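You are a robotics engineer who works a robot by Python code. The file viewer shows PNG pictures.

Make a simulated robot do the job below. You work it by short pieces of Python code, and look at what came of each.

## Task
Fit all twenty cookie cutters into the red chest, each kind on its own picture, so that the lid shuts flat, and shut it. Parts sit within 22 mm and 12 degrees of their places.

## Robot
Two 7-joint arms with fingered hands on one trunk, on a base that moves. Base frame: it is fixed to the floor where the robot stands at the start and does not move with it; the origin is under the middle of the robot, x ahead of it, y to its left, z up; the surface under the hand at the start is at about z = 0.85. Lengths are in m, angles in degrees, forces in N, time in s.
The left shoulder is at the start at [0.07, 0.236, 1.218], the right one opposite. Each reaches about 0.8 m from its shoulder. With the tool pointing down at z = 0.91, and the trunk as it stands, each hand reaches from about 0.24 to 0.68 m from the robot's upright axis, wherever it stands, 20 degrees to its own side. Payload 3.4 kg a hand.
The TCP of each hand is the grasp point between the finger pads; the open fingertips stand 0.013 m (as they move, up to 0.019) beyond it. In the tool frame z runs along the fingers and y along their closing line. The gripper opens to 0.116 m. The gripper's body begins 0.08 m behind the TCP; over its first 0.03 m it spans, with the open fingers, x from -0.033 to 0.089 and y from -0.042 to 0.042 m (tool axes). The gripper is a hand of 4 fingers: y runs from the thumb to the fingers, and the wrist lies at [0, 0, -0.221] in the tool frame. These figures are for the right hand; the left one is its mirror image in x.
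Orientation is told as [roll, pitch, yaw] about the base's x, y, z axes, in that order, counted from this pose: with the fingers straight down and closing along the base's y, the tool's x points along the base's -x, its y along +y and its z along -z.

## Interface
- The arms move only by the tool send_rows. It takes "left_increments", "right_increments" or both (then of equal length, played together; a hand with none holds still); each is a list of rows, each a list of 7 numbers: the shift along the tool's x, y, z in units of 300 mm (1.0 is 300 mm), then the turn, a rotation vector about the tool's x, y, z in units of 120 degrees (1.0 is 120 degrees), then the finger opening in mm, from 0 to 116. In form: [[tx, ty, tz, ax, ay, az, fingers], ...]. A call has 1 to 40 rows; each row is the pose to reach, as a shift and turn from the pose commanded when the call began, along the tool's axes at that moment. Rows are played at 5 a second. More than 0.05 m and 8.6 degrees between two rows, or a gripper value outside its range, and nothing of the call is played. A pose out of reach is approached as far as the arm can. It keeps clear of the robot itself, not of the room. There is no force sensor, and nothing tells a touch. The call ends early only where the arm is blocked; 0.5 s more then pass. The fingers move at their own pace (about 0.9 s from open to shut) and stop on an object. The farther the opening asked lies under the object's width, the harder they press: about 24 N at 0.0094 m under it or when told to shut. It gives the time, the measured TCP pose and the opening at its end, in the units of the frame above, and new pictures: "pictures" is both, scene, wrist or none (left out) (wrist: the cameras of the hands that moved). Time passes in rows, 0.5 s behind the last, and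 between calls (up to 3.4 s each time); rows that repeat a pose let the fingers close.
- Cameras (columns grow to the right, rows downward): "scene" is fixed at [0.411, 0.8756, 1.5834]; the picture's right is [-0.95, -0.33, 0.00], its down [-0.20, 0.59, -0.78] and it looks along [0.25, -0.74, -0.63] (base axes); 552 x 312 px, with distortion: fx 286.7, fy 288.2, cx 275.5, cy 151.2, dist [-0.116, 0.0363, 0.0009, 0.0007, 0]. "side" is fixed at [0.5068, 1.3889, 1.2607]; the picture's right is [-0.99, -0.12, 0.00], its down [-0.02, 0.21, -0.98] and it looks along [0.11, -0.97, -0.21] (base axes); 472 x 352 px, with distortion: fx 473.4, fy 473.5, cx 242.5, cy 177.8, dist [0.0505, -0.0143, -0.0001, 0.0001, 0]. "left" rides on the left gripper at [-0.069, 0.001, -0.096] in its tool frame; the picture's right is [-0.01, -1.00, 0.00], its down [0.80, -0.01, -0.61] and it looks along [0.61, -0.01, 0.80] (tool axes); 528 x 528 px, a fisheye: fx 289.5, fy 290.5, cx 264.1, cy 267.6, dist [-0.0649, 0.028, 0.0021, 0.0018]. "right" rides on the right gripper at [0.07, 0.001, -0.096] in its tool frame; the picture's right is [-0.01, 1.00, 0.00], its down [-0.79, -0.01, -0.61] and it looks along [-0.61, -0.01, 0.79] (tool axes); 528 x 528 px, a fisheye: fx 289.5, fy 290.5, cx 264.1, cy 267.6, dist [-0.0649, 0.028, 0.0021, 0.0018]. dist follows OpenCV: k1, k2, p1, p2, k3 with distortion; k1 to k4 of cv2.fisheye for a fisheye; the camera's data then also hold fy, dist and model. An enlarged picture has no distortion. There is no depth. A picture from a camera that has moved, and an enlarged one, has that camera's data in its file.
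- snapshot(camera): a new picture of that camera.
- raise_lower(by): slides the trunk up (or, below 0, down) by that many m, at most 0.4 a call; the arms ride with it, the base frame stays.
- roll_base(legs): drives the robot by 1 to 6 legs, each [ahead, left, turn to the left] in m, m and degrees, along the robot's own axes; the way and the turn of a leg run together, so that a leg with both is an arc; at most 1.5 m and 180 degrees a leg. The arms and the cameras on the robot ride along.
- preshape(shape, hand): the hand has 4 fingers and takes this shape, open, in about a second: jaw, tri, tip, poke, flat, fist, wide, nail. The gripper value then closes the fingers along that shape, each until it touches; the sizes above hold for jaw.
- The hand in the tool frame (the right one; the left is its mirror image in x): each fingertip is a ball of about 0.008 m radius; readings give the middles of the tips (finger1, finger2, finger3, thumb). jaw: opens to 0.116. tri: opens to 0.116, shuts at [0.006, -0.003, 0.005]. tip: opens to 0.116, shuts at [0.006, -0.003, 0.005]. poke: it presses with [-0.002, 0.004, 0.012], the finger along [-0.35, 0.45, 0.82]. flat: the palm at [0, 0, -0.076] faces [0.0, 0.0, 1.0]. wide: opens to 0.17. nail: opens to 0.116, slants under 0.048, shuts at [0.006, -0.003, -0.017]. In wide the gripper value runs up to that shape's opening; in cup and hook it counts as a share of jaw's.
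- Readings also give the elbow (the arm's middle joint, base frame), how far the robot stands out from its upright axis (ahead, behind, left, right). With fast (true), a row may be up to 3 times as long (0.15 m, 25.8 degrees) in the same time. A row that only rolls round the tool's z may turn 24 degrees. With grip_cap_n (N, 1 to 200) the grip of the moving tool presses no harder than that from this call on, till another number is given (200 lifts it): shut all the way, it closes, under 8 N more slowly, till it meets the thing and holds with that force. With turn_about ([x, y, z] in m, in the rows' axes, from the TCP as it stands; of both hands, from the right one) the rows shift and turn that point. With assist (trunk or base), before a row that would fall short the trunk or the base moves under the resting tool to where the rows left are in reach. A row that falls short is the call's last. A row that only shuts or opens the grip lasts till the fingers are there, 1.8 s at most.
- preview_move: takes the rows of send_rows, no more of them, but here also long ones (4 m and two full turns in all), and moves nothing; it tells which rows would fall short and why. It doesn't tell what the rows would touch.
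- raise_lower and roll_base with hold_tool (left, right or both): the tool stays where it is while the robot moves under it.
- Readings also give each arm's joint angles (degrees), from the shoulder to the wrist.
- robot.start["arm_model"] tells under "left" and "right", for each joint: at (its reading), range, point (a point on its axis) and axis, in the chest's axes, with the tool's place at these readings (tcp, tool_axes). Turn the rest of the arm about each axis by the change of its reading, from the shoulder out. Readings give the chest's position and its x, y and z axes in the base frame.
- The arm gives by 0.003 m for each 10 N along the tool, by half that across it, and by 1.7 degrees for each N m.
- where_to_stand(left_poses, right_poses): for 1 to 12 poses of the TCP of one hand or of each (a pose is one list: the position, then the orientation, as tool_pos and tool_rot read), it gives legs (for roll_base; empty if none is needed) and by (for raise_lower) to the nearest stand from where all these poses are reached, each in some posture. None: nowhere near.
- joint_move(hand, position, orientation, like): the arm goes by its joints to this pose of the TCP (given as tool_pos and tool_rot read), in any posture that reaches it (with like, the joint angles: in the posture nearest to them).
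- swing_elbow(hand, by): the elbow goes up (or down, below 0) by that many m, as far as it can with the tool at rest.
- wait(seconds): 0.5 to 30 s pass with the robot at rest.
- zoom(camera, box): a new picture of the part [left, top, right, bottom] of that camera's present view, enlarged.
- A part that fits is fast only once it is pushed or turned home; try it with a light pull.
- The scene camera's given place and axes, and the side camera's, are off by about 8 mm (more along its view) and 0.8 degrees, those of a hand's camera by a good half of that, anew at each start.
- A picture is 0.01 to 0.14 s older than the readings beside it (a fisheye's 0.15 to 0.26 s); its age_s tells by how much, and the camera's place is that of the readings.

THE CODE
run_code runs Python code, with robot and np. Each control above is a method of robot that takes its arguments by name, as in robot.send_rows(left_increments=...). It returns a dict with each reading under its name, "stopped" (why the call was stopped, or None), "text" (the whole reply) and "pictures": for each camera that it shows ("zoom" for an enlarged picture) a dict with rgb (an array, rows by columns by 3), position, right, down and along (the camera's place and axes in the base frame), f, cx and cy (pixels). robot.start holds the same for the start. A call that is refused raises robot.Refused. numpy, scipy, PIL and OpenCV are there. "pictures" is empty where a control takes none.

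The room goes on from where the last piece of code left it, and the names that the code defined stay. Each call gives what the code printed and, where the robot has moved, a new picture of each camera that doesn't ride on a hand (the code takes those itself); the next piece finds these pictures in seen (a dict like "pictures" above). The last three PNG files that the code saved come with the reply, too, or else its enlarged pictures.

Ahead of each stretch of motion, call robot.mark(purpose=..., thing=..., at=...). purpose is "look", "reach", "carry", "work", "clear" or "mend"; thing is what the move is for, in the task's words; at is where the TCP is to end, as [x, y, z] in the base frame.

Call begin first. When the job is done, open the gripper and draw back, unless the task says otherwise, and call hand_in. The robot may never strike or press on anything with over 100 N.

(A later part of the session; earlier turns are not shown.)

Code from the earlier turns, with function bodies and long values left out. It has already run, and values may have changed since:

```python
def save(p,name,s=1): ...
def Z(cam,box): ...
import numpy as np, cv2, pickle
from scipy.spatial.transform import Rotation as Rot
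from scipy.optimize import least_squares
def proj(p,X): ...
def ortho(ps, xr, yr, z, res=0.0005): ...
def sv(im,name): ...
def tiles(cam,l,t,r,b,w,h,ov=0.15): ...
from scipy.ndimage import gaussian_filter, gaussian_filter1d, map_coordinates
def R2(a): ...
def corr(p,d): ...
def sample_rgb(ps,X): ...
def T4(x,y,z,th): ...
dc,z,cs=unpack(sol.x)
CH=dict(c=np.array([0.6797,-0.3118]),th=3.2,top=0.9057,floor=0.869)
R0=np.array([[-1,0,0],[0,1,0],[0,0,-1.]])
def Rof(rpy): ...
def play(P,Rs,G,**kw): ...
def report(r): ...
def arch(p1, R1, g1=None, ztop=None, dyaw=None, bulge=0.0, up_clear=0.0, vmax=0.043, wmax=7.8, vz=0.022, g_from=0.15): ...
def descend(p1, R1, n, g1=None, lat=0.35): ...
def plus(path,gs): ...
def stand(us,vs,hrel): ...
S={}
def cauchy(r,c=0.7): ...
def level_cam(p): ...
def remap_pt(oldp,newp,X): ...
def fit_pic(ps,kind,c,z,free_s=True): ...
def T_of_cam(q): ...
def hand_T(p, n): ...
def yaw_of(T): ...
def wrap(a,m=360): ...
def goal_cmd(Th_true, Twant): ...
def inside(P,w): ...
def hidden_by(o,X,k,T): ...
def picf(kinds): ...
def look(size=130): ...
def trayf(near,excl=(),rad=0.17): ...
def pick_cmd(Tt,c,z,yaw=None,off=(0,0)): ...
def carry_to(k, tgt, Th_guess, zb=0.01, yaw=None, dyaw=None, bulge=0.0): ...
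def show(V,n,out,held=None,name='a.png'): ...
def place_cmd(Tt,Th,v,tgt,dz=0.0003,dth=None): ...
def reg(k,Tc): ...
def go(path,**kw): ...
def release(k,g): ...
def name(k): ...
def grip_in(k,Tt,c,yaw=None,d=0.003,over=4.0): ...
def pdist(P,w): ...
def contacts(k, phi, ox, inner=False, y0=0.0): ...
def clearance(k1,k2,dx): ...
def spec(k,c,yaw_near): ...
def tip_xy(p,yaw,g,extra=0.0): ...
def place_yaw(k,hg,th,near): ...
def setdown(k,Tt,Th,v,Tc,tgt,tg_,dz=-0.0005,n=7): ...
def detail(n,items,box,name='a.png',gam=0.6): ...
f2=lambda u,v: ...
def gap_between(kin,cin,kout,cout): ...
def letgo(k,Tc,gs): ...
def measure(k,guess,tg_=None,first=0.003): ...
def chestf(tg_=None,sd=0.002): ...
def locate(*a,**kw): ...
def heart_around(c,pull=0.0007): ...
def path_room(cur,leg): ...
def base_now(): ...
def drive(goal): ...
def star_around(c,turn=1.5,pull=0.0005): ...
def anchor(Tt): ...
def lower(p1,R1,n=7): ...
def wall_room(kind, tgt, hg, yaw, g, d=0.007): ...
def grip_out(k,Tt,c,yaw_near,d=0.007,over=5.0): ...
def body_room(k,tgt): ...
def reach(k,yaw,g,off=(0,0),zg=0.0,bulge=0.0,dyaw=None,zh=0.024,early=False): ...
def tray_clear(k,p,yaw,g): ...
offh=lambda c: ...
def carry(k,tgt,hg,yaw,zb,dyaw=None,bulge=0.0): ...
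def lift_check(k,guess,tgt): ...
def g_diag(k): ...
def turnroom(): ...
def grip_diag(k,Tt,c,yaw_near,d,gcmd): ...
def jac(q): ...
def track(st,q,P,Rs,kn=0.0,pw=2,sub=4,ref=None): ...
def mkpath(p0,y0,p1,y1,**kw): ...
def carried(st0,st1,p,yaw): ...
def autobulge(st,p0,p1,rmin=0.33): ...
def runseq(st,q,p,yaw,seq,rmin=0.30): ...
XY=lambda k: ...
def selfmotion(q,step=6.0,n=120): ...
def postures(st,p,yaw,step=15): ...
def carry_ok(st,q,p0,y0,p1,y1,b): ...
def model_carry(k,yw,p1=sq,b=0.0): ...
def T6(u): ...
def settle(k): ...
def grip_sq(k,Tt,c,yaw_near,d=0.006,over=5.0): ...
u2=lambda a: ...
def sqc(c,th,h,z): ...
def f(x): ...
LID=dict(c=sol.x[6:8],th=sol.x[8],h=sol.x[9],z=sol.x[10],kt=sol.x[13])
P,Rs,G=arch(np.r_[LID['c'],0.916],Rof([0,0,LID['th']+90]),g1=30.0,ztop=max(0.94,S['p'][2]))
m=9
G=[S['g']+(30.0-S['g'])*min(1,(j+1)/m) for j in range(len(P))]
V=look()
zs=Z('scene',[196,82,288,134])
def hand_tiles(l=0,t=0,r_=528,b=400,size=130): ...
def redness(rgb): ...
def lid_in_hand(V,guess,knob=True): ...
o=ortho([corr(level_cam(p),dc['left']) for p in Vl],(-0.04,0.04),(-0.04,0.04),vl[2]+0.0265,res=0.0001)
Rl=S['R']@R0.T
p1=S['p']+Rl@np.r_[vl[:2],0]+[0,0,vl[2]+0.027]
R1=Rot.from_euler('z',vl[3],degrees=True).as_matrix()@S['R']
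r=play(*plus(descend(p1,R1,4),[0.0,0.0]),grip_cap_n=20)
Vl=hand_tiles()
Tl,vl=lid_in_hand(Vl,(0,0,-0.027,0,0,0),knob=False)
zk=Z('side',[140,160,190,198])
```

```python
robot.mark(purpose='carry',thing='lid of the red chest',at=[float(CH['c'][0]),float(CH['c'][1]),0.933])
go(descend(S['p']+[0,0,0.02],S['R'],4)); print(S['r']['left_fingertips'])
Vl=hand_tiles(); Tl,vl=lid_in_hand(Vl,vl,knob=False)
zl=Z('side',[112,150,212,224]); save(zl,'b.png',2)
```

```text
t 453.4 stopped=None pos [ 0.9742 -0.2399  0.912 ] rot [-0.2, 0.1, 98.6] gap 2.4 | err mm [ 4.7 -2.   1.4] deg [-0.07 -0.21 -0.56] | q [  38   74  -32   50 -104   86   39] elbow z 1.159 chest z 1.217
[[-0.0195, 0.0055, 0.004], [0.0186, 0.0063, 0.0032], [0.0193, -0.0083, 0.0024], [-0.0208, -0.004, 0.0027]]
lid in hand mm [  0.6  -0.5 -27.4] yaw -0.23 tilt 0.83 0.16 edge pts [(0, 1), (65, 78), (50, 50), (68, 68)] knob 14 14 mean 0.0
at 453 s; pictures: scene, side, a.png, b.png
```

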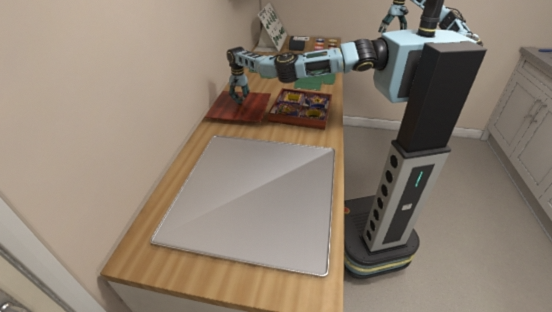

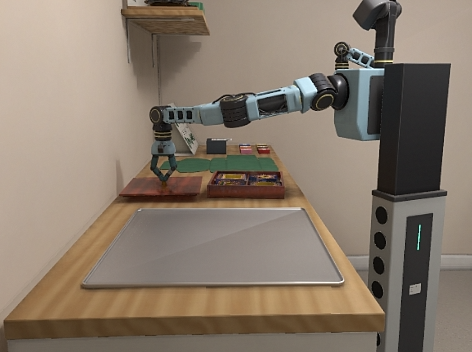

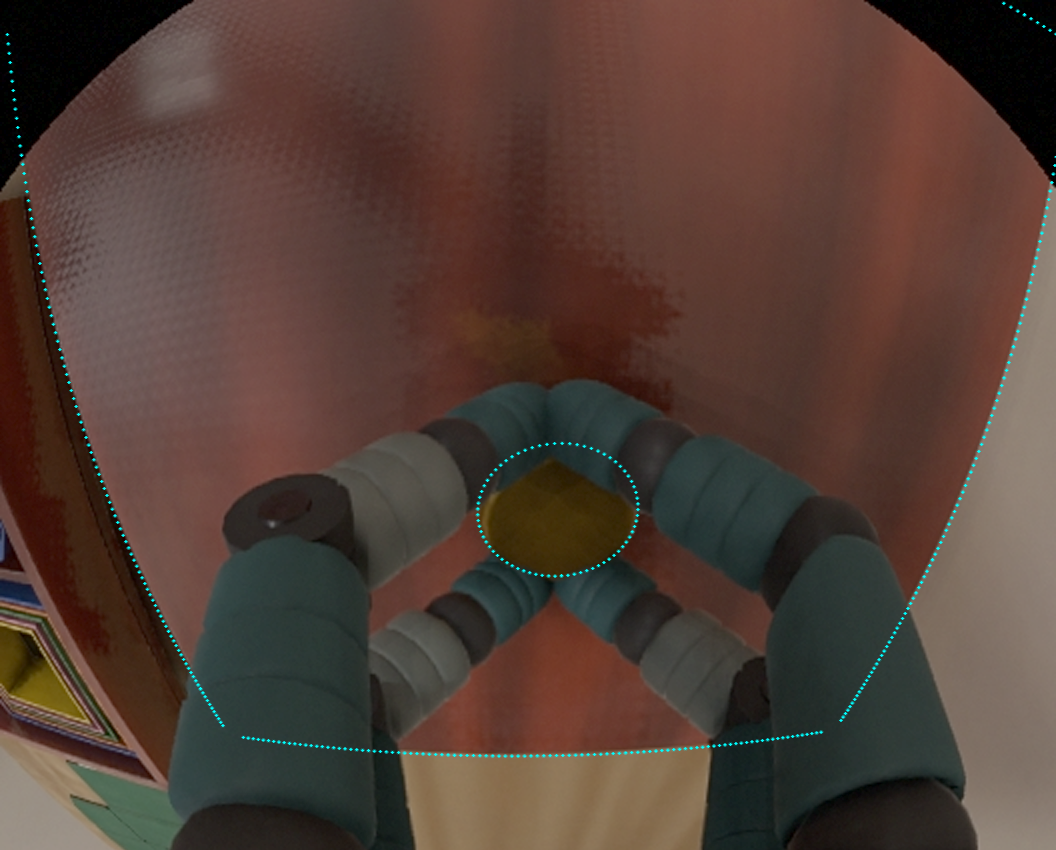

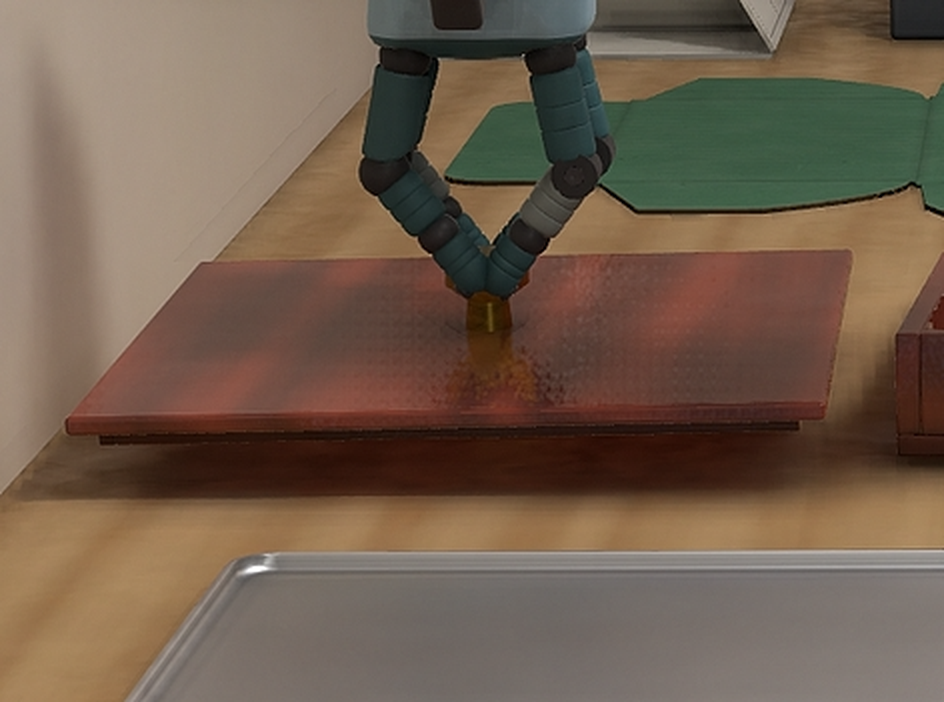

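```python
R1=Rot.from_euler('z',94.2,degrees=True).as_matrix()@Rot.from_euler('x',-0.75,degrees=True).as_matrix()@R0
p1=np.r_[CH['c']-[0.001,0.001],0.9445]
P,Rs,G=arch(p1,R1,ztop=0.954,up_clear=0.947-S['p'][2],vmax=0.03,vz=0.016)
print(np.round(P,3))
go((P,Rs,G)); r=robot.wait(seconds=0.5); S['r']=r; report(r); print(r['left_fingertips'])
Vl=hand_tiles(); Tl,vl=lid_in_hand(Vl,vl,knob=False)
zd=Z('side',[200,150,290,216]); save(zd,'b.png',2)
zs=Z('scene',[255,80,345,134]); save(zs,'c.png',2)
```

```text
[[ 0.97  -0.238  0.913]
 [ 0.97  -0.238  0.926]
 [ 0.97  -0.238  0.941]
 [ 0.969 -0.238  0.952]
 [ 0.963 -0.24   0.954]
 [ 0.946 -0.245  0.954]
 [ 0.919 -0.252  0.954]
 [ 0.891 -0.26   0.954]
 [ 0.863 -0.268  0.954]
 [ 0.835 -0.276  0.954]
 [ 0.807 -0.284  0.954]
 [ 0.779 -0.292  0.954]
 [ 0.751 -0.3    0.954]
 [ 0.722 -0.307  0.954]
 [ 0.697 -0.315  0.954]
 [ 0.683 -0.319  0.952]
 [ 0.679 -0.32   0.946]
 [ 0.678 -0.32   0.944]]
t 458.2 stopped=None pos [ 0.6816 -0.3181  0.9452] rot [-0.6, 0.0, 93.7] gap 1.8 | err mm [3.1 1.8 0.7] deg [-0.01  0.15 -0.5 ] | q [ 18 110 -37 132 -88  64  96] elbow z 1.299 chest z 1.216
t 458.7 stopped=None pos [ 0.6819 -0.3179  0.9455] rot [-0.6, 0.0, 93.7] gap 1.8 | err mm [3.4 2.  1. ] deg [-0.01  0.15 -0.5 ] | q [ 18 110 -37 132 -88  64  96] elbow z 1.299 chest z 1.216
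[[-0.0195, 0.0055, 0.004], [0.0188, 0.0039, 0.0024], [0.0188, -0.0078, 0.0032], [-0.0208, -0.004, 0.0027]]
lid in hand mm [ -0.   -1.4 -27.8] yaw 2.82 tilt 1.71 0.84 edge pts [(0, 0), (77, 77), (10, 10), (74, 74)] knob 16 16 mean 0.0
at 459 s; pictures: scene, side, a.png, b.png, c.png
```

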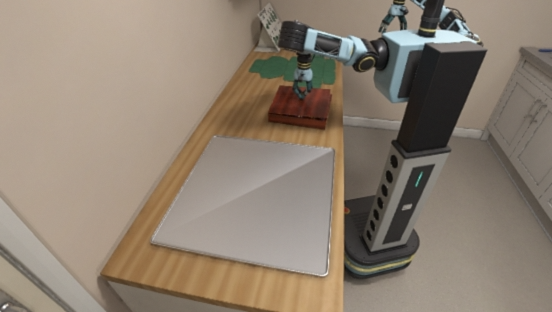

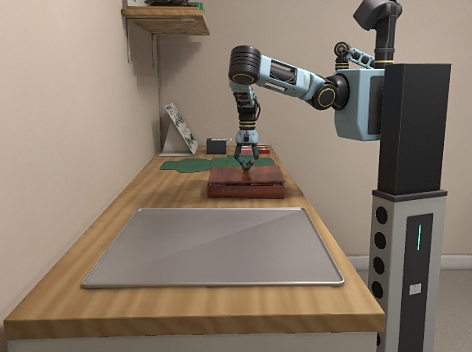

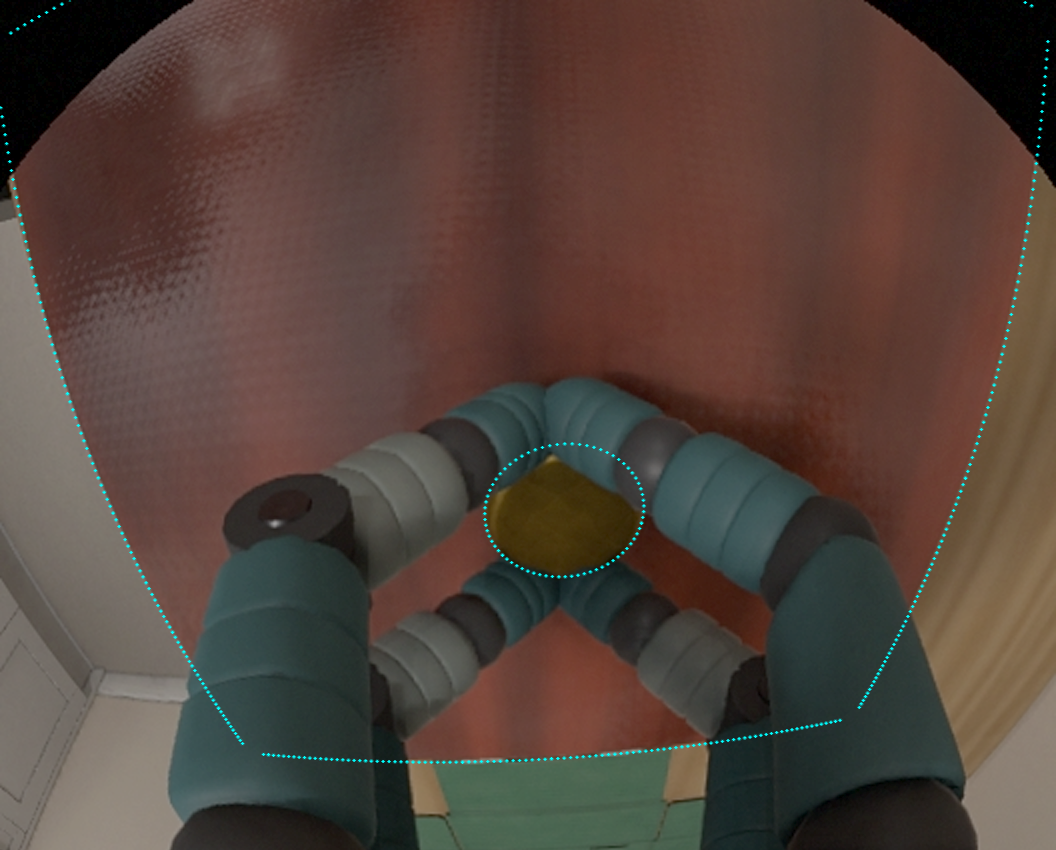

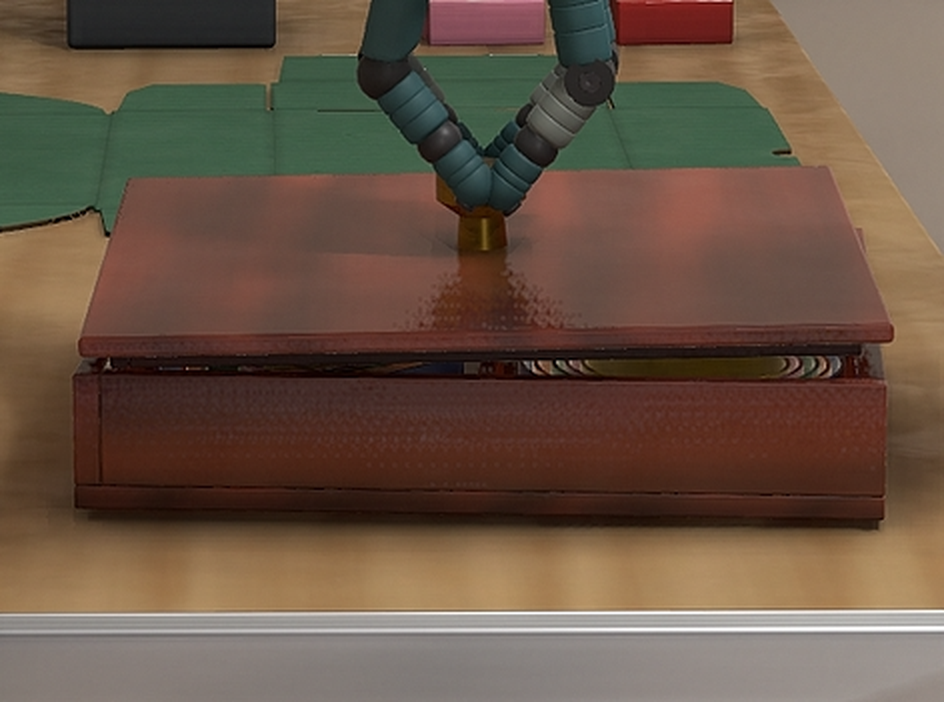

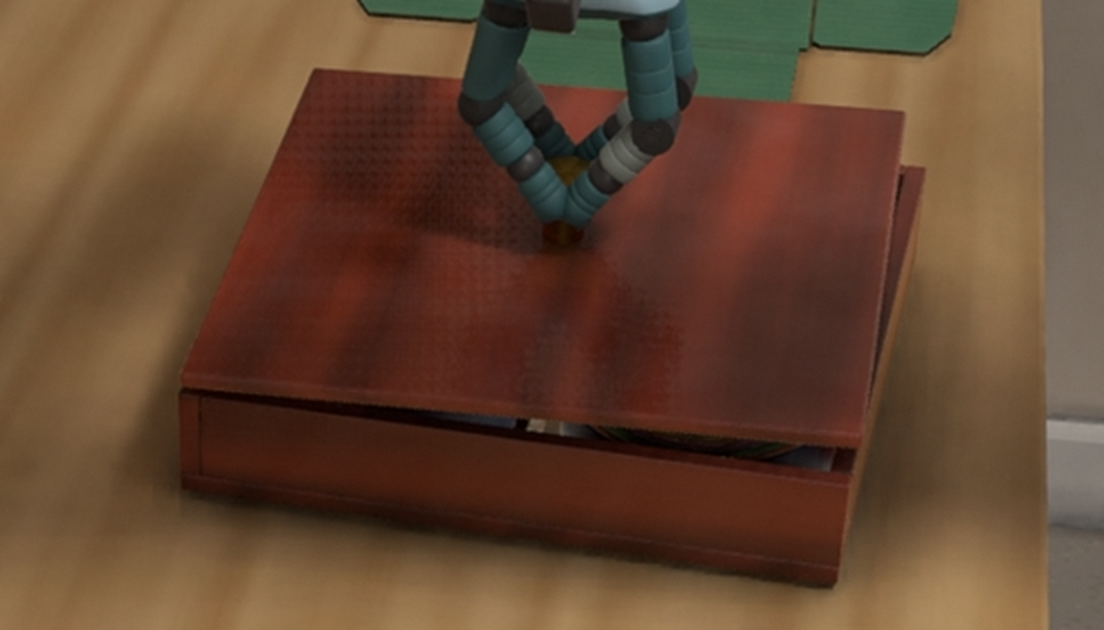

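```python
qs=corr(zs,dc['scene']); qd=corr(zd,dc['side'])
def boxpts(u,h):
    T=T4(*u[:4]); T[:3,:3]=Rot.from_rotvec(np.radians([u[4],u[5],0])).as_matrix()@T[:3,:3]
    return np.c_[np.array([[1,-1],[-1,-1],[-1,1],[1,1]])*h,np.zeros(4)]@T[:3,:3].T+T[:3,3],T
def fit_corners(ps_,pd_):
    f=lambda u:np.r_[(proj(qs,boxpts(u,LID['h'])[0])-u2(ps_)).ravel(),(proj(qd,boxpts(u,LID['h'])[0])-u2(pd_)).ravel()]
    s_=least_squares(f,[*CH['c'],0.917,5,0,0],x_scale=[1e-3]*3+[0.2]*3); print('lid',s_.x.round(4),'res',s_.fun.round(1)); return s_.x
ul=fit_corners([(314,69),(905,113),(862,437),(183,376)],[(128,179),(830,166),(891,324),(81,338)])
Cc=sqc(CH['c'],3.25,0.1326,0.8992); print('chest in scene',((proj(qs,Cc)+0.5)*2-0.5).round(1)); print('chest in side',((proj(qd,Cc)+0.5)*2-0.5).round(1))
# close views of the corners
def crop(cam,X,w):
    p=robot.snapshot(camera=cam)['pictures'][cam]; uv=proj(corr(p,dc[cam]),np.array([X]))[0]; H,W=p['rgb'].shape[:2]
    return corr(Z(cam,[uv[0]-w,uv[1]-w*H/W,uv[0]+w,uv[1]+w*H/W]),dc[cam])
def draw_box(im,q,pts_,col,sc=1):
    for a_,b_ in pts_:
        X=a_+np.linspace(0,1,140)[:,None]*(b_-a_)
        for p_ in (proj(q,X)+0.5)*sc-0.5:
            if 0<=p_[0]<im.shape[1] and 0<=p_[1]<im.shape[0]: cv2.circle(im,tuple(int(x) for x in np.round(p_*16)),10,col,-1,cv2.LINE_AA,4)
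def corner_sheet(ul,cc):
    L,T=boxpts(ul,LID['h']); rows=[]
    segL=[(L[i],L[(i+1)%4]) for i in range(4)]+[(L[2]-T[:3,2]*0.006,L[3]-T[:3,2]*0.006)]; segC=[(cc[1],cc[2]),(cc[2],cc[3]),(cc[2],cc[2]-[0,0,0.045]),(cc[3],cc[3]-[0,0,0.045])]
    for cam,w in (('scene',12),('side',12)):
        ims=[]
        for i in (3,2,1):
            q=crop(cam,(cc[i]+L[i])/2,w); im=(255*(q['rgb']/255.)**0.65).astype(np.uint8).copy(); draw_box(im,q,segL,(0,255,255)); draw_box(im,q,segC,(255,255,0))
            H,W=im.shape[:2]; ims.append(im[H//2-150:H//2+150,W//2-200:W//2+200])
        rows.append(np.hstack(ims))
    return np.vstack(rows)
sv(corner_sheet(ul,Cc),'a.png')
```

```text
lid [ 0.6835 -0.3156  0.9176  6.5249 -1.1108  0.8713] res [ 0.2  0.  -0.6  0.  -0.9 -0.1 -0.5 -0.8  0.3 -0.  -0.2 -0.1  1.4  0.
 -0.1  0.6]
chest in scene [[344.   98.5]
 [924.5 167.8]
 [845.7 483.4]
 [180.6 390.3]]
chest in side [[162.3 221.6]
 [861.5 228. ]
 [884.4 382.4]
 [ 73.7 373.6]]
at 459 s; pictures: a.png
```

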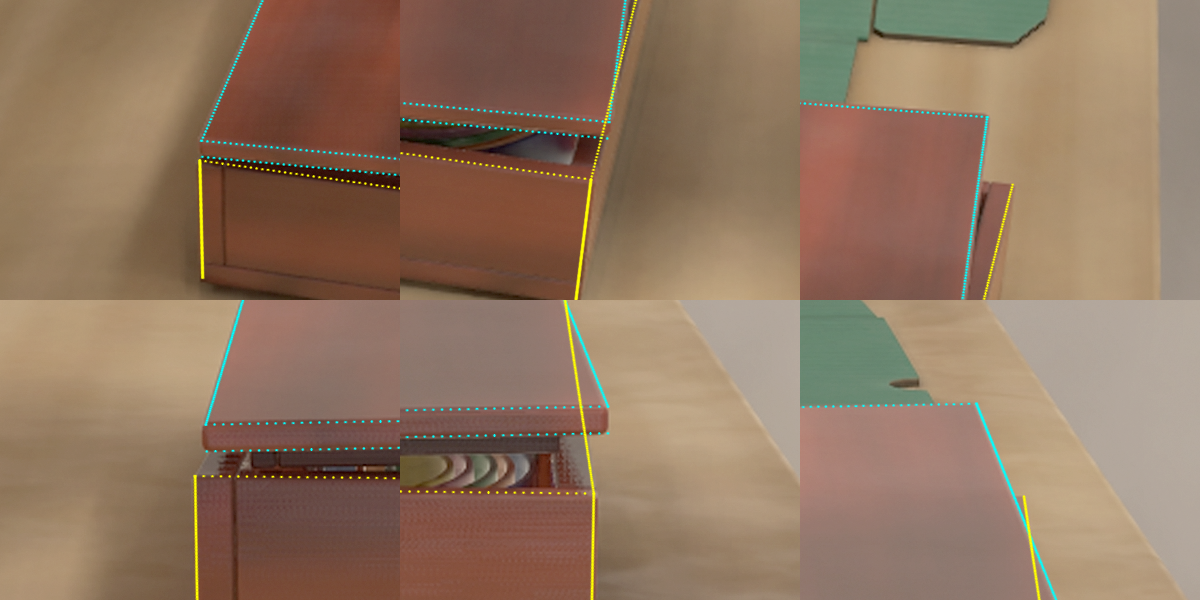

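```python
TGT=T4(0.67945,-0.31886,0.8992+0.006,3.3)
def lid_cmd(ul,dz):
    T=boxpts(ul,LID['h'])[1]; Rd=TGT[:3,:3]@T[:3,:3].T; arm=T[:3,2]*0.0278
    p1=S['p']+(TGT[:3,3]+[0,0,dz]+Rd@arm)-(T[:3,3]+arm); print('move mm',((p1-S['p'])*1000).round(1),'turn',np.degrees(Rot.from_matrix(Rd).as_rotvec()).round(2)); return p1,Rd@S['R']
def lid_fixed(u0):
    # the lid's pose from its outline in the scene and side cameras
    Ss=[corr(p,dc['scene']) for p in tiles('scene',262,82,340,128,48,27)]; Sd=[corr(p,dc['side']) for p in tiles('side',200,158,292,196,44,33)]
    u=np.array(u0,float); h=LID['h']; t=np.linspace(-0.122,0.122,62); obs=None
    for rg in (0.007,0.003,0.0015):
        T=boxpts(u,h)[1]; obs=[]; d=np.arange(-rg-0.001,rg+0.001,0.0001)
        for ps_,edges in ((Ss,[((1,0),0),((0,-1),0),((-1,0),0),((0,1),-0.006)]),(Sd,[((1,0),0),((0,-1),0),((-1,0),0),((0,1),-0.006)])):
            o=ps_[0]['position']
            for n_,zz in edges:
                n_=np.array(n_,float); tg_=T[:3,:2]@[-n_[1],n_[0]]; Q=(n_*h+np.outer(t,[-n_[1],n_[0]]))@T[:3,:2].T+T[:3,3]+T[:3,2]*zz
                m=np.cross(Q-o,tg_); m/=np.linalg.norm(m,axis=1)[:,None]; m*=np.sign(m@(Q.mean(0)-(T[:3,3]-T[:3,2]*0.003)))[:,None]
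                X=Q[:,None,None]+d[None,:,None,None]*m[:,None,None]+np.array([-.001,0,.001])[None,None,:,None]*tg_
                rgb,ok=sample_rgb(ps_,X); rgb=rgb.mean(2); ok=ok.all((1,2))
                ch=np.log(rgb[...,0]+4) if zz else redness(rgb)
                gr=-np.gradient(gaussian_filter1d(ch,3,axis=1),axis=1); gr[:,abs(d)>rg]=0; j=gr.argmax(1); ok&=gr.max(1)>0.012
                Y=Q+d[j][:,None]*m; obs.append((o,(Y-o)[ok],n_,zz))
        def res(w):
            T=boxpts(w,h)[1]; E=[]
            for o,D,n_,zz in obs:
                a_=T[:3,:2]@(n_*h)+T[:3,3]+T[:3,2]*zz; tg_=T[:3,:2]@[-n_[1],n_[0]]; m=np.cross(a_-o,tg_); m/=np.linalg.norm(m); m*=np.sign(m@(a_-(T[:3,3]-T[:3,2]*0.003))); E.append(D@m)
            return E
        u=least_squares(lambda w:cauchy(np.concatenate(res(w))/0.0004),u,x_scale=[1e-3]*3+[0.2]*3).x
    E=res(u); print('lid off mm',((u[:3]-TGT[:3,3])*1000).round(1),'yaw off %.2f tilt %.2f %.2f'%(u[3]-3.3,u[4],u[5]),[(int((abs(e)<0.0006).sum()),round(float(np.median(e))*1000,1) if len(e) else None) for e in E]); return u
ul2=lid_fixed(ul); print('by corners',((ul[:3]-TGT[:3,3])*1000).round(1),ul[3:].round(2))
```

```text
lid off mm [ 4.6  1.9 12.1] yaw off 3.19 tilt -1.31 0.85 [(62, 0.1), (47, 0.1), (24, 0.6), (60, -0.0), (60, 0.1), (52, -0.0), (1, 0.3), (62, 0.0)]
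by corners [ 4.   3.2 12.4] [ 6.52 -1.11  0.87]
at 459 s; pictures: 2113_zoom.png, 2114_zoom.png, 2115_zoom.png
```

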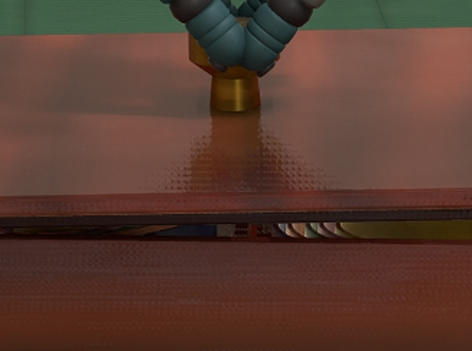

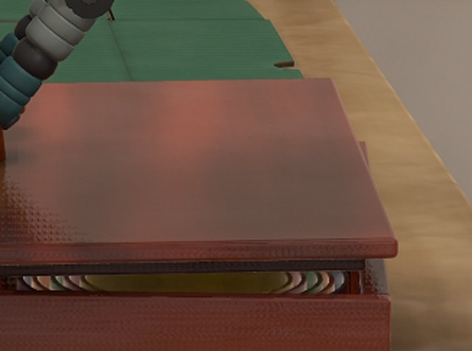

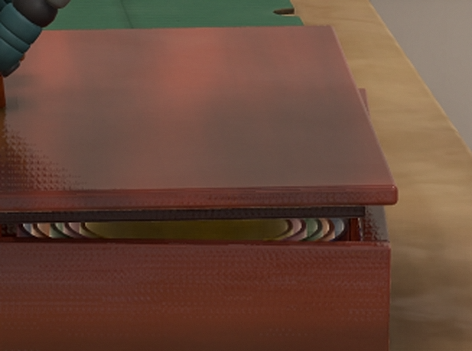

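```python
um=(ul+ul2)/2; bias=um-ul2
p1,R1=lid_cmd(um,0.008)
p0,Ra=S['p'].copy(),S['R']; rv=Rot.from_matrix(R1@Ra.T).as_rotvec()
A=[0.12,0.42,0.75,0.95,1]; Zs=[0,0.05,0.4,0.85,1]
go(([np.r_[p0[:2]+(p1-p0)[:2]*a,p0[2]+(p1-p0)[2]*z] for a,z in zip(A,Zs)],[Rot.from_rotvec(rv*a).as_matrix()@Ra for a in A],[S['g']]*5))
r=robot.wait(seconds=0.5); S['r']=r; report(r); print(r['left_fingertips'])
ul2=lid_fixed([*TGT[:2,3],TGT[2,3]+0.008,3.3,0,0])
sv(corner_sheet(ul2,Cc),'a.png')
zd=Z('side',[200,150,290,216]); save(zd,'b.png',2)
zs=Z('scene',[255,80,345,134]); save(zs,'c.png',2)
```

```text
move mm [-4.7 -3.2 -4.2] turn [ 1.19 -0.89 -3.21]
t 460.2 stopped=None pos [ 0.6774 -0.3232  0.9411] rot [-1.9, -1.3, 90.4] gap 1.8 | err mm [ 3.7 -0.2  0.8] deg [ 0.16 -0.2  -0.61] | q [ 16 107 -34 133 -91  67  96] elbow z 1.286 chest z 1.216
t 460.7 stopped=None pos [ 0.6778 -0.3232  0.941 ] rot [-1.9, -1.3, 90.4] gap 1.8 | err mm [ 4.1 -0.2  0.7] deg [ 0.16 -0.2  -0.61] | q [ 16 107 -34 133 -91  67  96] elbow z 1.286 chest z 1.216
[[-0.0195, 0.0055, 0.004], [0.0188, 0.0039, 0.0024], [0.0188, -0.0078, 0.0032], [-0.0208, -0.004, 0.0027]]
lid off mm [ 0.7 -2.2  7.5] yaw off -0.15 tilt -0.10 -0.21 [(62, -0.0), (45, -0.0), (0, 0.9), (48, -0.2), (60, -0.0), (52, 0.0), (0, None), (62, 0.0)]
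at 461 s; pictures: scene, side, a.png, b.png, c.png
```

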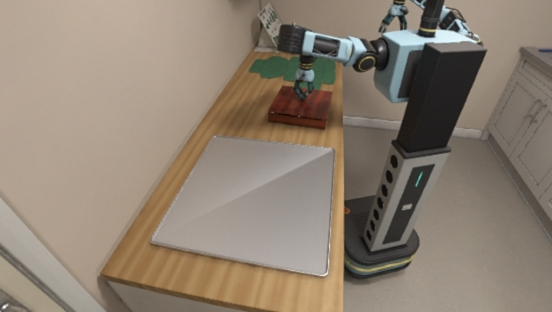

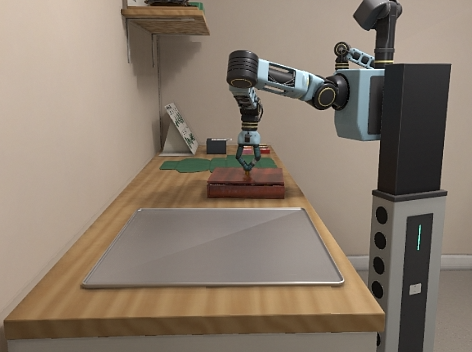

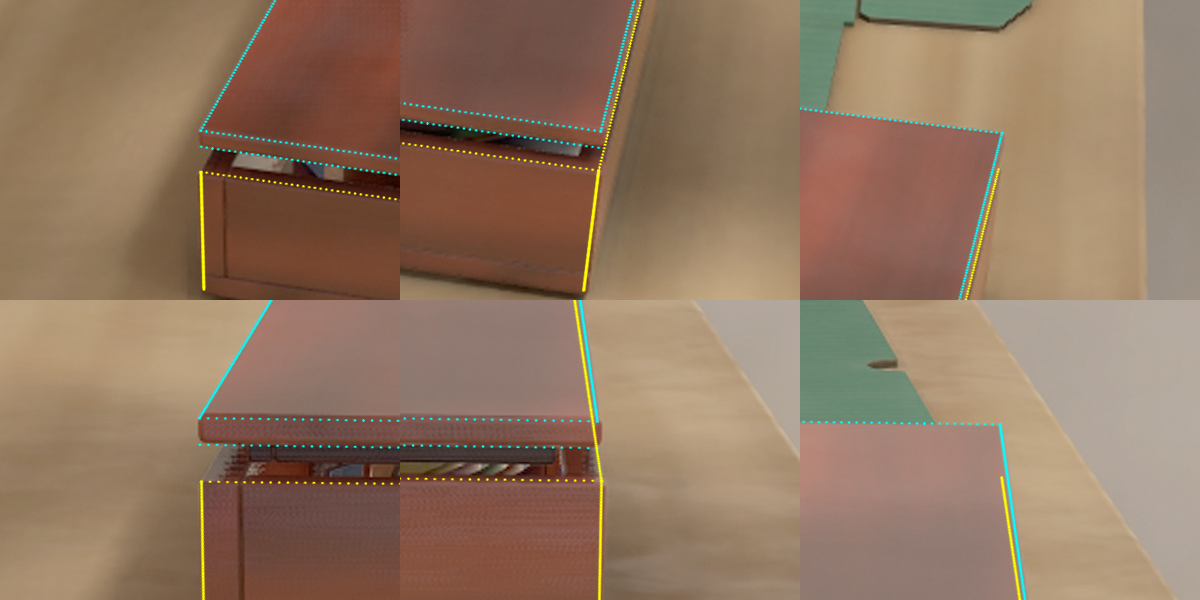

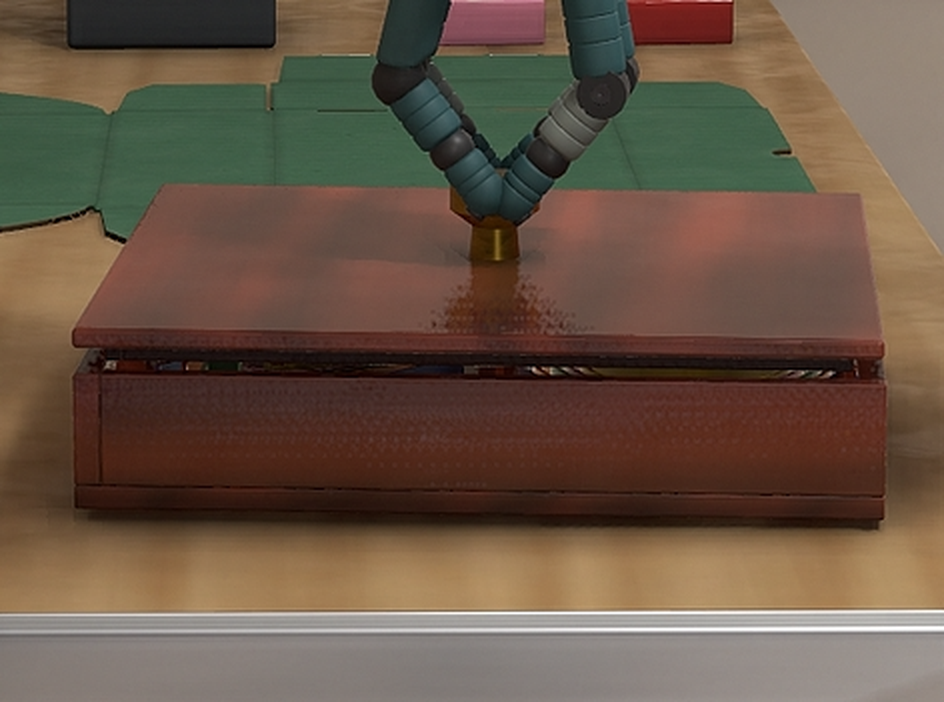

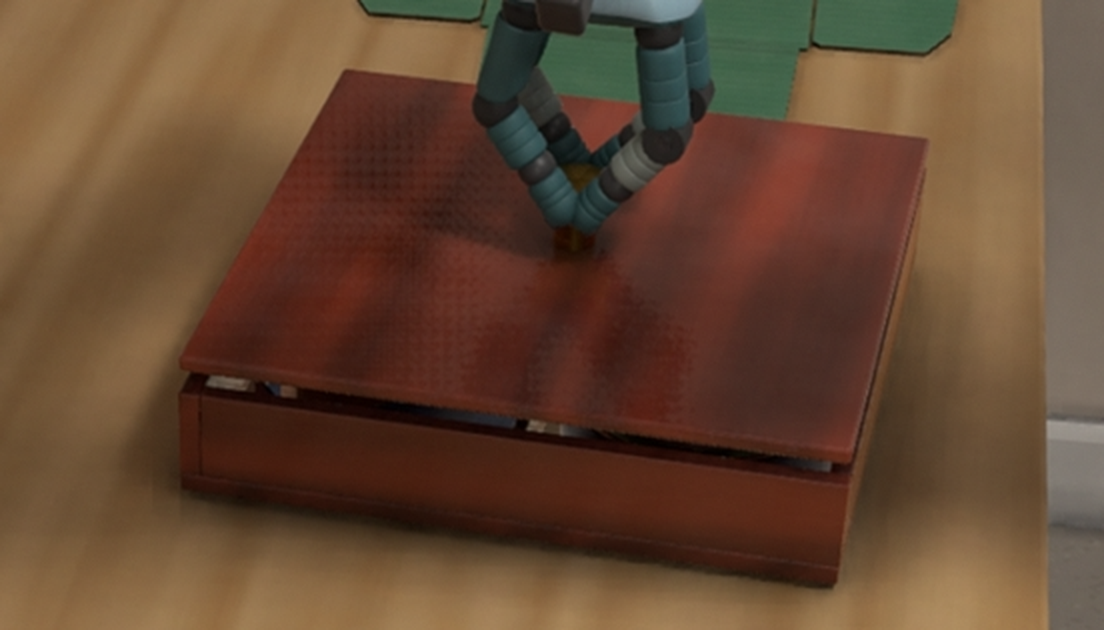

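```python
def front_profiles():
    Ss=[corr(p,dc['scene']) for p in tiles('scene',262,108,340,130,36,20)]; Sd=[corr(p,dc['side']) for p in tiles('side',200,175,292,196,33,25)]
    ex=np.r_[R2(3.3)[:,0],0]; ey=np.r_[R2(3.3)[:,1],0]; c0=np.r_[CH['c'],0.8992]+ey*0.1326
    t=np.arange(-0.14,0.14,0.00025); z=np.arange(0.03,-0.012,-0.0001); ims=[]
    for ps_ in (Ss,Sd):
        X=c0+t[None,::-1,None]*ex+z[:,None,None]*np.array([0,0,1.]); rgb,ok=sample_rgb(ps_,X); ims.append(rgb)
        o=ps_[0]['position']; print('tan el',round((o-c0)[2]/((o-c0)@ey),3))
    return t[::-1],z,ims
t_,z_,ims=front_profiles()
out_=[]
for im in ims:
    b=(255*(im/255.)**0.55).astype(np.uint8).copy()
    for zz in np.arange(-0.01,0.0301,0.005): y=int(round((0.03-zz)/0.0001)); cv2.line(b,(0,y),(25,y),(255,255,255),1); cv2.putText(b,'%d'%round(zz*1000),(27,y+4),0,0.4,(255,255,0),1)
    out_.append(b)
    for lo,hi in ((0.04,0.11),(-0.03,0.03),(-0.11,-0.04)):
        pr=np.log(im[:,(t_>lo)&(t_<hi),0].mean(1)+4); gr=np.gradient(gaussian_filter1d(pr,2))
        from scipy.signal import find_peaks
        print((lo,hi),'dark from',[(round(z_[j]*1000,1),round(-gr[j],3)) for j in find_peaks(-gr,height=0.015)[0]],'bright from',[(round(z_[j]*1000,1),round(gr[j],3)) for j in find_peaks(gr,height=0.015)[0]])
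sv(np.vstack(out_),'a.png')
```

```text
tan el 0.635
tan el 0.225
(0.04, 0.11) dark from [(np.float64(9.2), np.float32(0.044)), (np.float64(3.8), np.float32(0.021))] bright from [(np.float64(2.3), np.float32(0.019)), (np.float64(-0.6), np.float32(0.041))]
(-0.03, 0.03) dark from [(np.float64(9.2), np.float32(0.037)), (np.float64(4.0), np.float32(0.056))] bright from [(np.float64(2.6), np.float32(0.019)), (np.float64(-0.6), np.float32(0.039))]
(-0.11, -0.04) dark from [(np.float64(8.4), np.float32(0.108)), (np.float64(5.8), np.float32(0.029))] bright from [(np.float64(4.6), np.float32(0.086)), (np.float64(2.5), np.float32(0.024)), (np.float64(-0.5), np.float32(0.029))]
(0.04, 0.11) dark from [(np.float64(15.2), np.float32(0.034)), (np.float64(9.4), np.float32(0.021)), (np.float64(8.3), np.float32(0.085)), (np.float64(5.2), np.float32(0.033)), (np.float64(3.7), np.float32(0.017))] bright from [(np.float64(4.5), np.float32(0.054)), (np.float64(1.1), np.float32(0.037)), (np.float64(0.0), np.float32(0.047))]
(-0.03, 0.03) dark from [(np.float64(9.2), np.float32(0.026)), (np.float64(7.9), np.float32(0.103)), (np.float64(6.2), np.float32(0.02)), (np.float64(4.9), np.float32(0.036)), (np.float64(3.1), np.float32(0.015))] bright from [(np.float64(4.2), np.float32(0.101)), (np.float64(0.8), np.float32(0.026)), (np.float64(-0.3), np.float32(0.048))]
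(-0.11, -0.04) dark from [(np.float64(14.6), np.float32(0.029)), (np.float64(8.9), np.float32(0.027)), (np.float64(7.5), np.float32(0.095)), (np.float64(5.9), np.float32(0.02)), (np.float64(4.5), np.float32(0.056)), (np.float64(1.4), np.float32(0.027))] bright from [(np.float64(3.8), np.float32(0.129)), (np.float64(0.5), np.float32(0.033)), (np.float64(-0.3), np.float32(0.047))]
at 461 s; pictures: a.png
```

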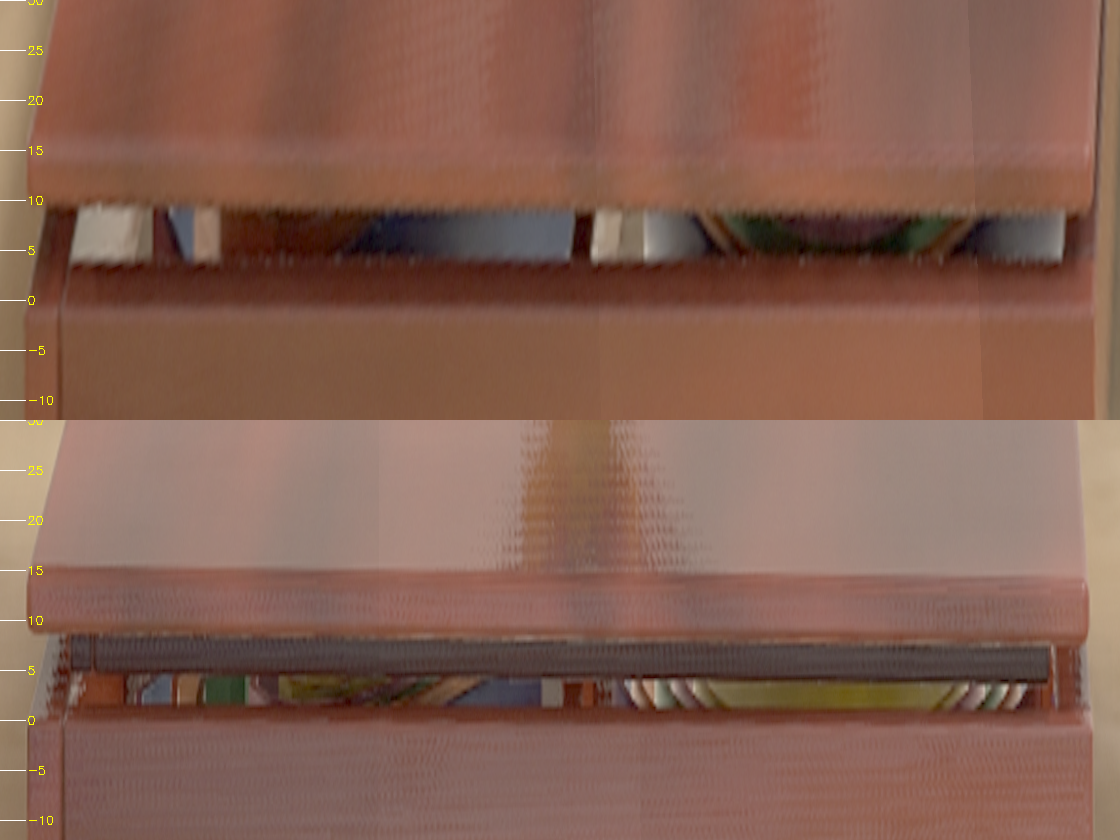

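```python
um=ul2.copy(); um[0]=TGT[0,3]+0.0005; um[1]=TGT[1,3]-0.0021; um[2]=TGT[2,3]+0.0078
p1,R1=lid_cmd(um,-0.0005)
p0,Ra=S['p'].copy(),S['R']; rv=Rot.from_matrix(R1@Ra.T).as_rotvec()
A=[0.6,1,1,1,1,1]; Zs=[0,0.05,0.25,0.55,0.85,1]
go(([np.r_[p0[:2]+(p1-p0)[:2]*a,p0[2]+(p1-p0)[2]*z] for a,z in zip(A,Zs)],[Rot.from_rotvec(rv*a).as_matrix()@Ra for a in A],[S['g']]*6))
print(S['r']['left_fingertips'])
t_,z_,ims=front_profiles()
def prof_sheet(ims):
    out_=[]
    for im in ims:
        b=(255*(im/255.)**0.55).astype(np.uint8).copy()
        for zz in np.arange(-0.01,0.0301,0.005): y=int(round((0.03-zz)/0.0001)); cv2.line(b,(0,y),(25,y),(255,255,255),1); cv2.putText(b,'%d'%round(zz*1000),(27,y+4),0,0.4,(255,255,0),1)
        out_.append(b)
    return np.vstack(out_)
ul3=lid_fixed([*TGT[:2,3],TGT[2,3],3.3,0,0])
sv(prof_sheet(ims),'a.png')
zd=Z('side',[200,150,290,216]); save(zd,'b.png',2)
zs=Z('scene',[255,80,345,134]); save(zs,'c.png',2)
```

```text
move mm [-0.4  2.1 -8.3] turn [0.1  0.21 0.15]
t 462.3 stopped=None pos [ 0.6777 -0.3198  0.9343] rot [-1.9, -1.2, 90.4] gap 1.8 | err mm [4.4 1.2 2.3] deg [-0.04 -0.41 -0.75] | q [ 15 107 -35 133 -93  66  97] elbow z 1.288 chest z 1.217
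[[-0.0195, 0.0055, 0.004], [0.0188, 0.0039, 0.0024], [0.0188, -0.0078, 0.0032], [-0.0208, -0.004, 0.0027]]
tan el 0.635
tan el 0.225
lid off mm [-0.   1.6  1.5] yaw off 0.13 tilt -0.09 -0.06 [(62, 0.1), (44, 0.1), (10, 0.5), (62, 0.1), (59, -0.0), (51, -0.1), (1, -0.4), (62, -0.0)]
at 462 s; pictures: scene, side, a.png, b.png, c.png
```

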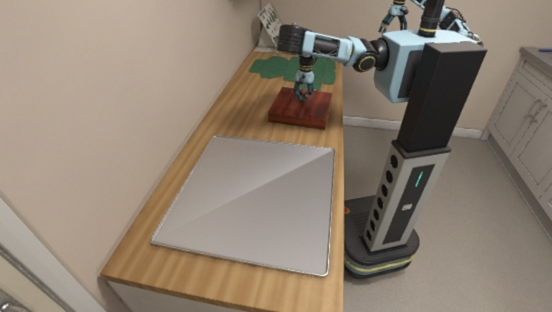

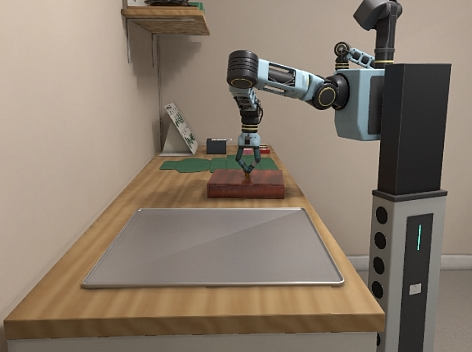

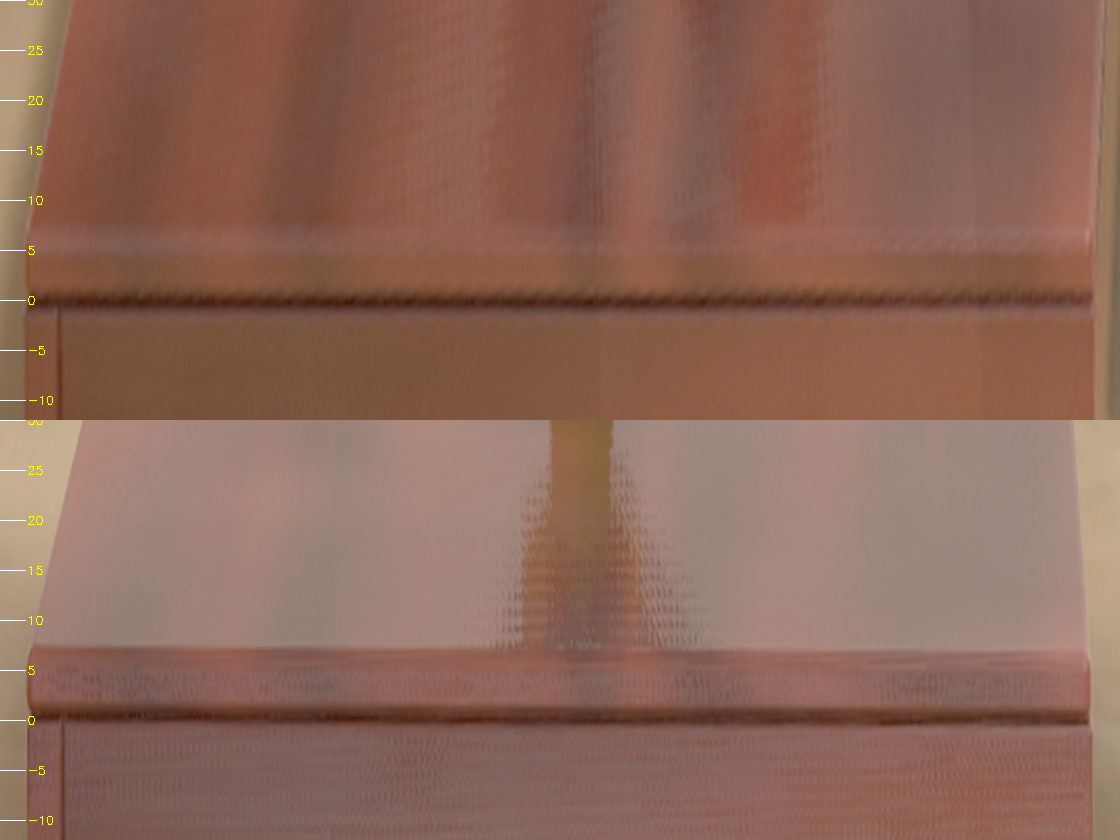

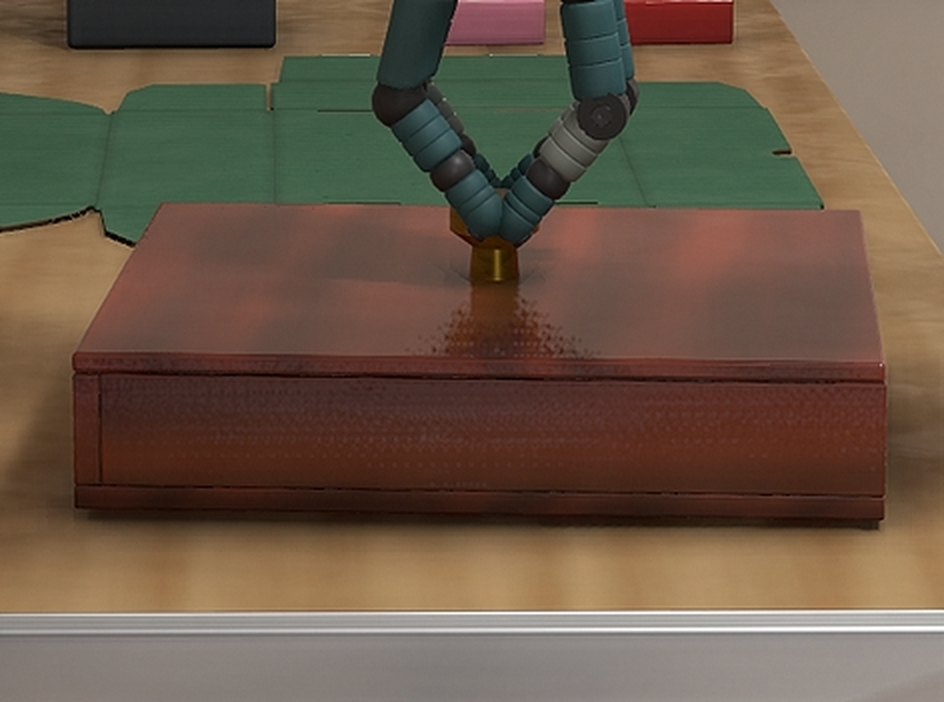

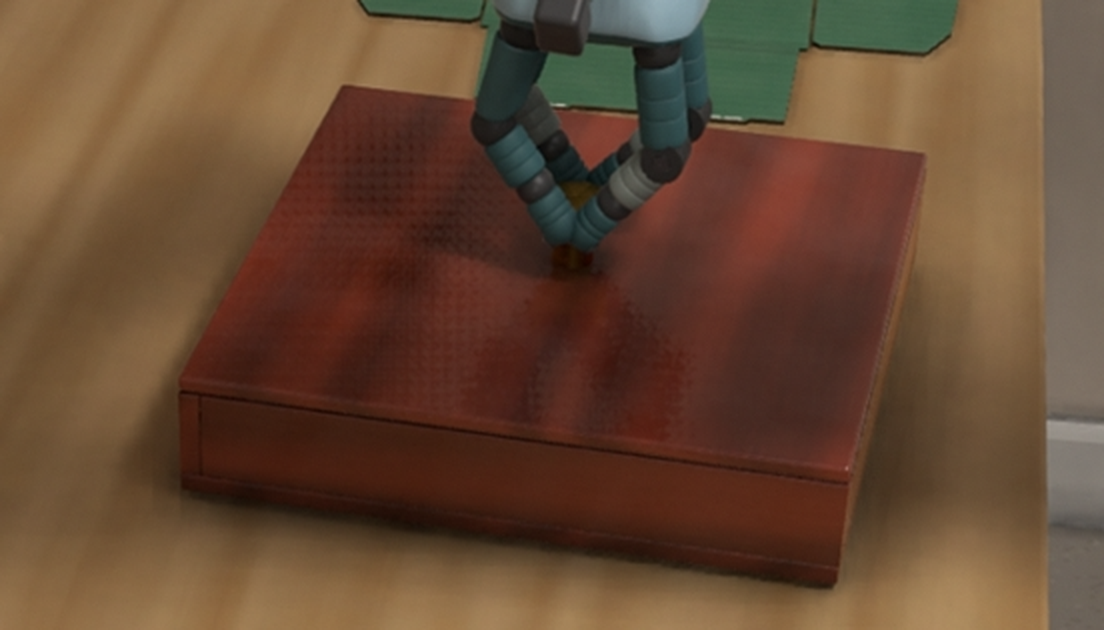

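```python
robot.mark(purpose='work',thing='lid of the red chest',at=[float(a) for a in S['p']-[0,0,0.002]])
play([S['p']-[0,0,0.0015],S['p']-[0,0,0.002]],[S['R']]*2,[S['g']]*2)
ul3=lid_fixed(ul3)
pe=np.array([0.70,-0.20,1.06])
robot.mark(purpose='clear',thing='lid of the red chest',at=[float(a) for a in pe])
P,Rs,G=arch(pe,Rof([0,0,91]),ztop=pe[2],up_clear=0.035,vz=0.026)
G=[min(116.0,40+15.0*j) if p[2]>S['p'][2]+0.012 else 40.0 for j,p in enumerate(P)]
print(np.round(P,3),G)
go(([S['p']]+P,[S['R']]+Rs,[40.0]+G))
r=robot.wait(seconds=0.5); S['r']=r
ul4=lid_fixed(ul3)
t_,z_,ims=front_profiles(); sv(prof_sheet(ims),'a.png')
zd=Z('side',[200,150,290,216]); save(zd,'b.png',2)
zs=Z('scene',[255,80,345,134]); save(zs,'c.png',2)
```

```text
t 462.8 stopped=None pos [ 0.6777 -0.3198  0.9341] rot [-2.1, -1.2, 90.3] gap 1.8 | err mm [4.4 1.2 4.1] deg [-0.04 -0.61 -0.86] | q [ 15 107 -35 133 -93  66  97] elbow z 1.288 chest z 1.217
lid off mm [-0.   1.6  1.6] yaw off 0.14 tilt -0.08 -0.07 [(62, 0.1), (44, 0.1), (3, 0.6), (62, 0.1), (58, -0.0), (52, -0.1), (0, None), (62, -0.1)]
[[ 0.673 -0.321  0.934]
 [ 0.673 -0.321  0.955]
 [ 0.673 -0.32   0.98 ]
 [ 0.675 -0.311  1.005]
 [ 0.681 -0.286  1.03 ]
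 [ 0.689 -0.25   1.053]
 [ 0.696 -0.219  1.06 ]
 [ 0.699 -0.203  1.06 ]
 [ 0.7   -0.2    1.06 ]] [40.0, 55.0, 70.0, 85.0, 100.0, 115.0, 116.0, 116.0, 116.0]
t 466.0 stopped=None pos [ 0.7057 -0.1998  1.0589] rot [0.0, -0.1, 90.2] gap 115.1 | err mm [ 5.7  0.2 -1.1] deg [ 0.1  0.  -0.8] | q [ 54 138 -57 134 -67  77  61] elbow z 1.336 chest z 1.218
lid off mm [-0.1  1.5  1.6] yaw off 0.16 tilt -0.07 -0.13 [(62, 0.1), (52, 0.1), (11, 0.5), (62, 0.1), (60, -0.1), (53, -0.1), (0, None), (62, -0.0)]
tan el 0.635
tan el 0.225
at 467 s; pictures: scene, side, a.png, b.png, c.png
```

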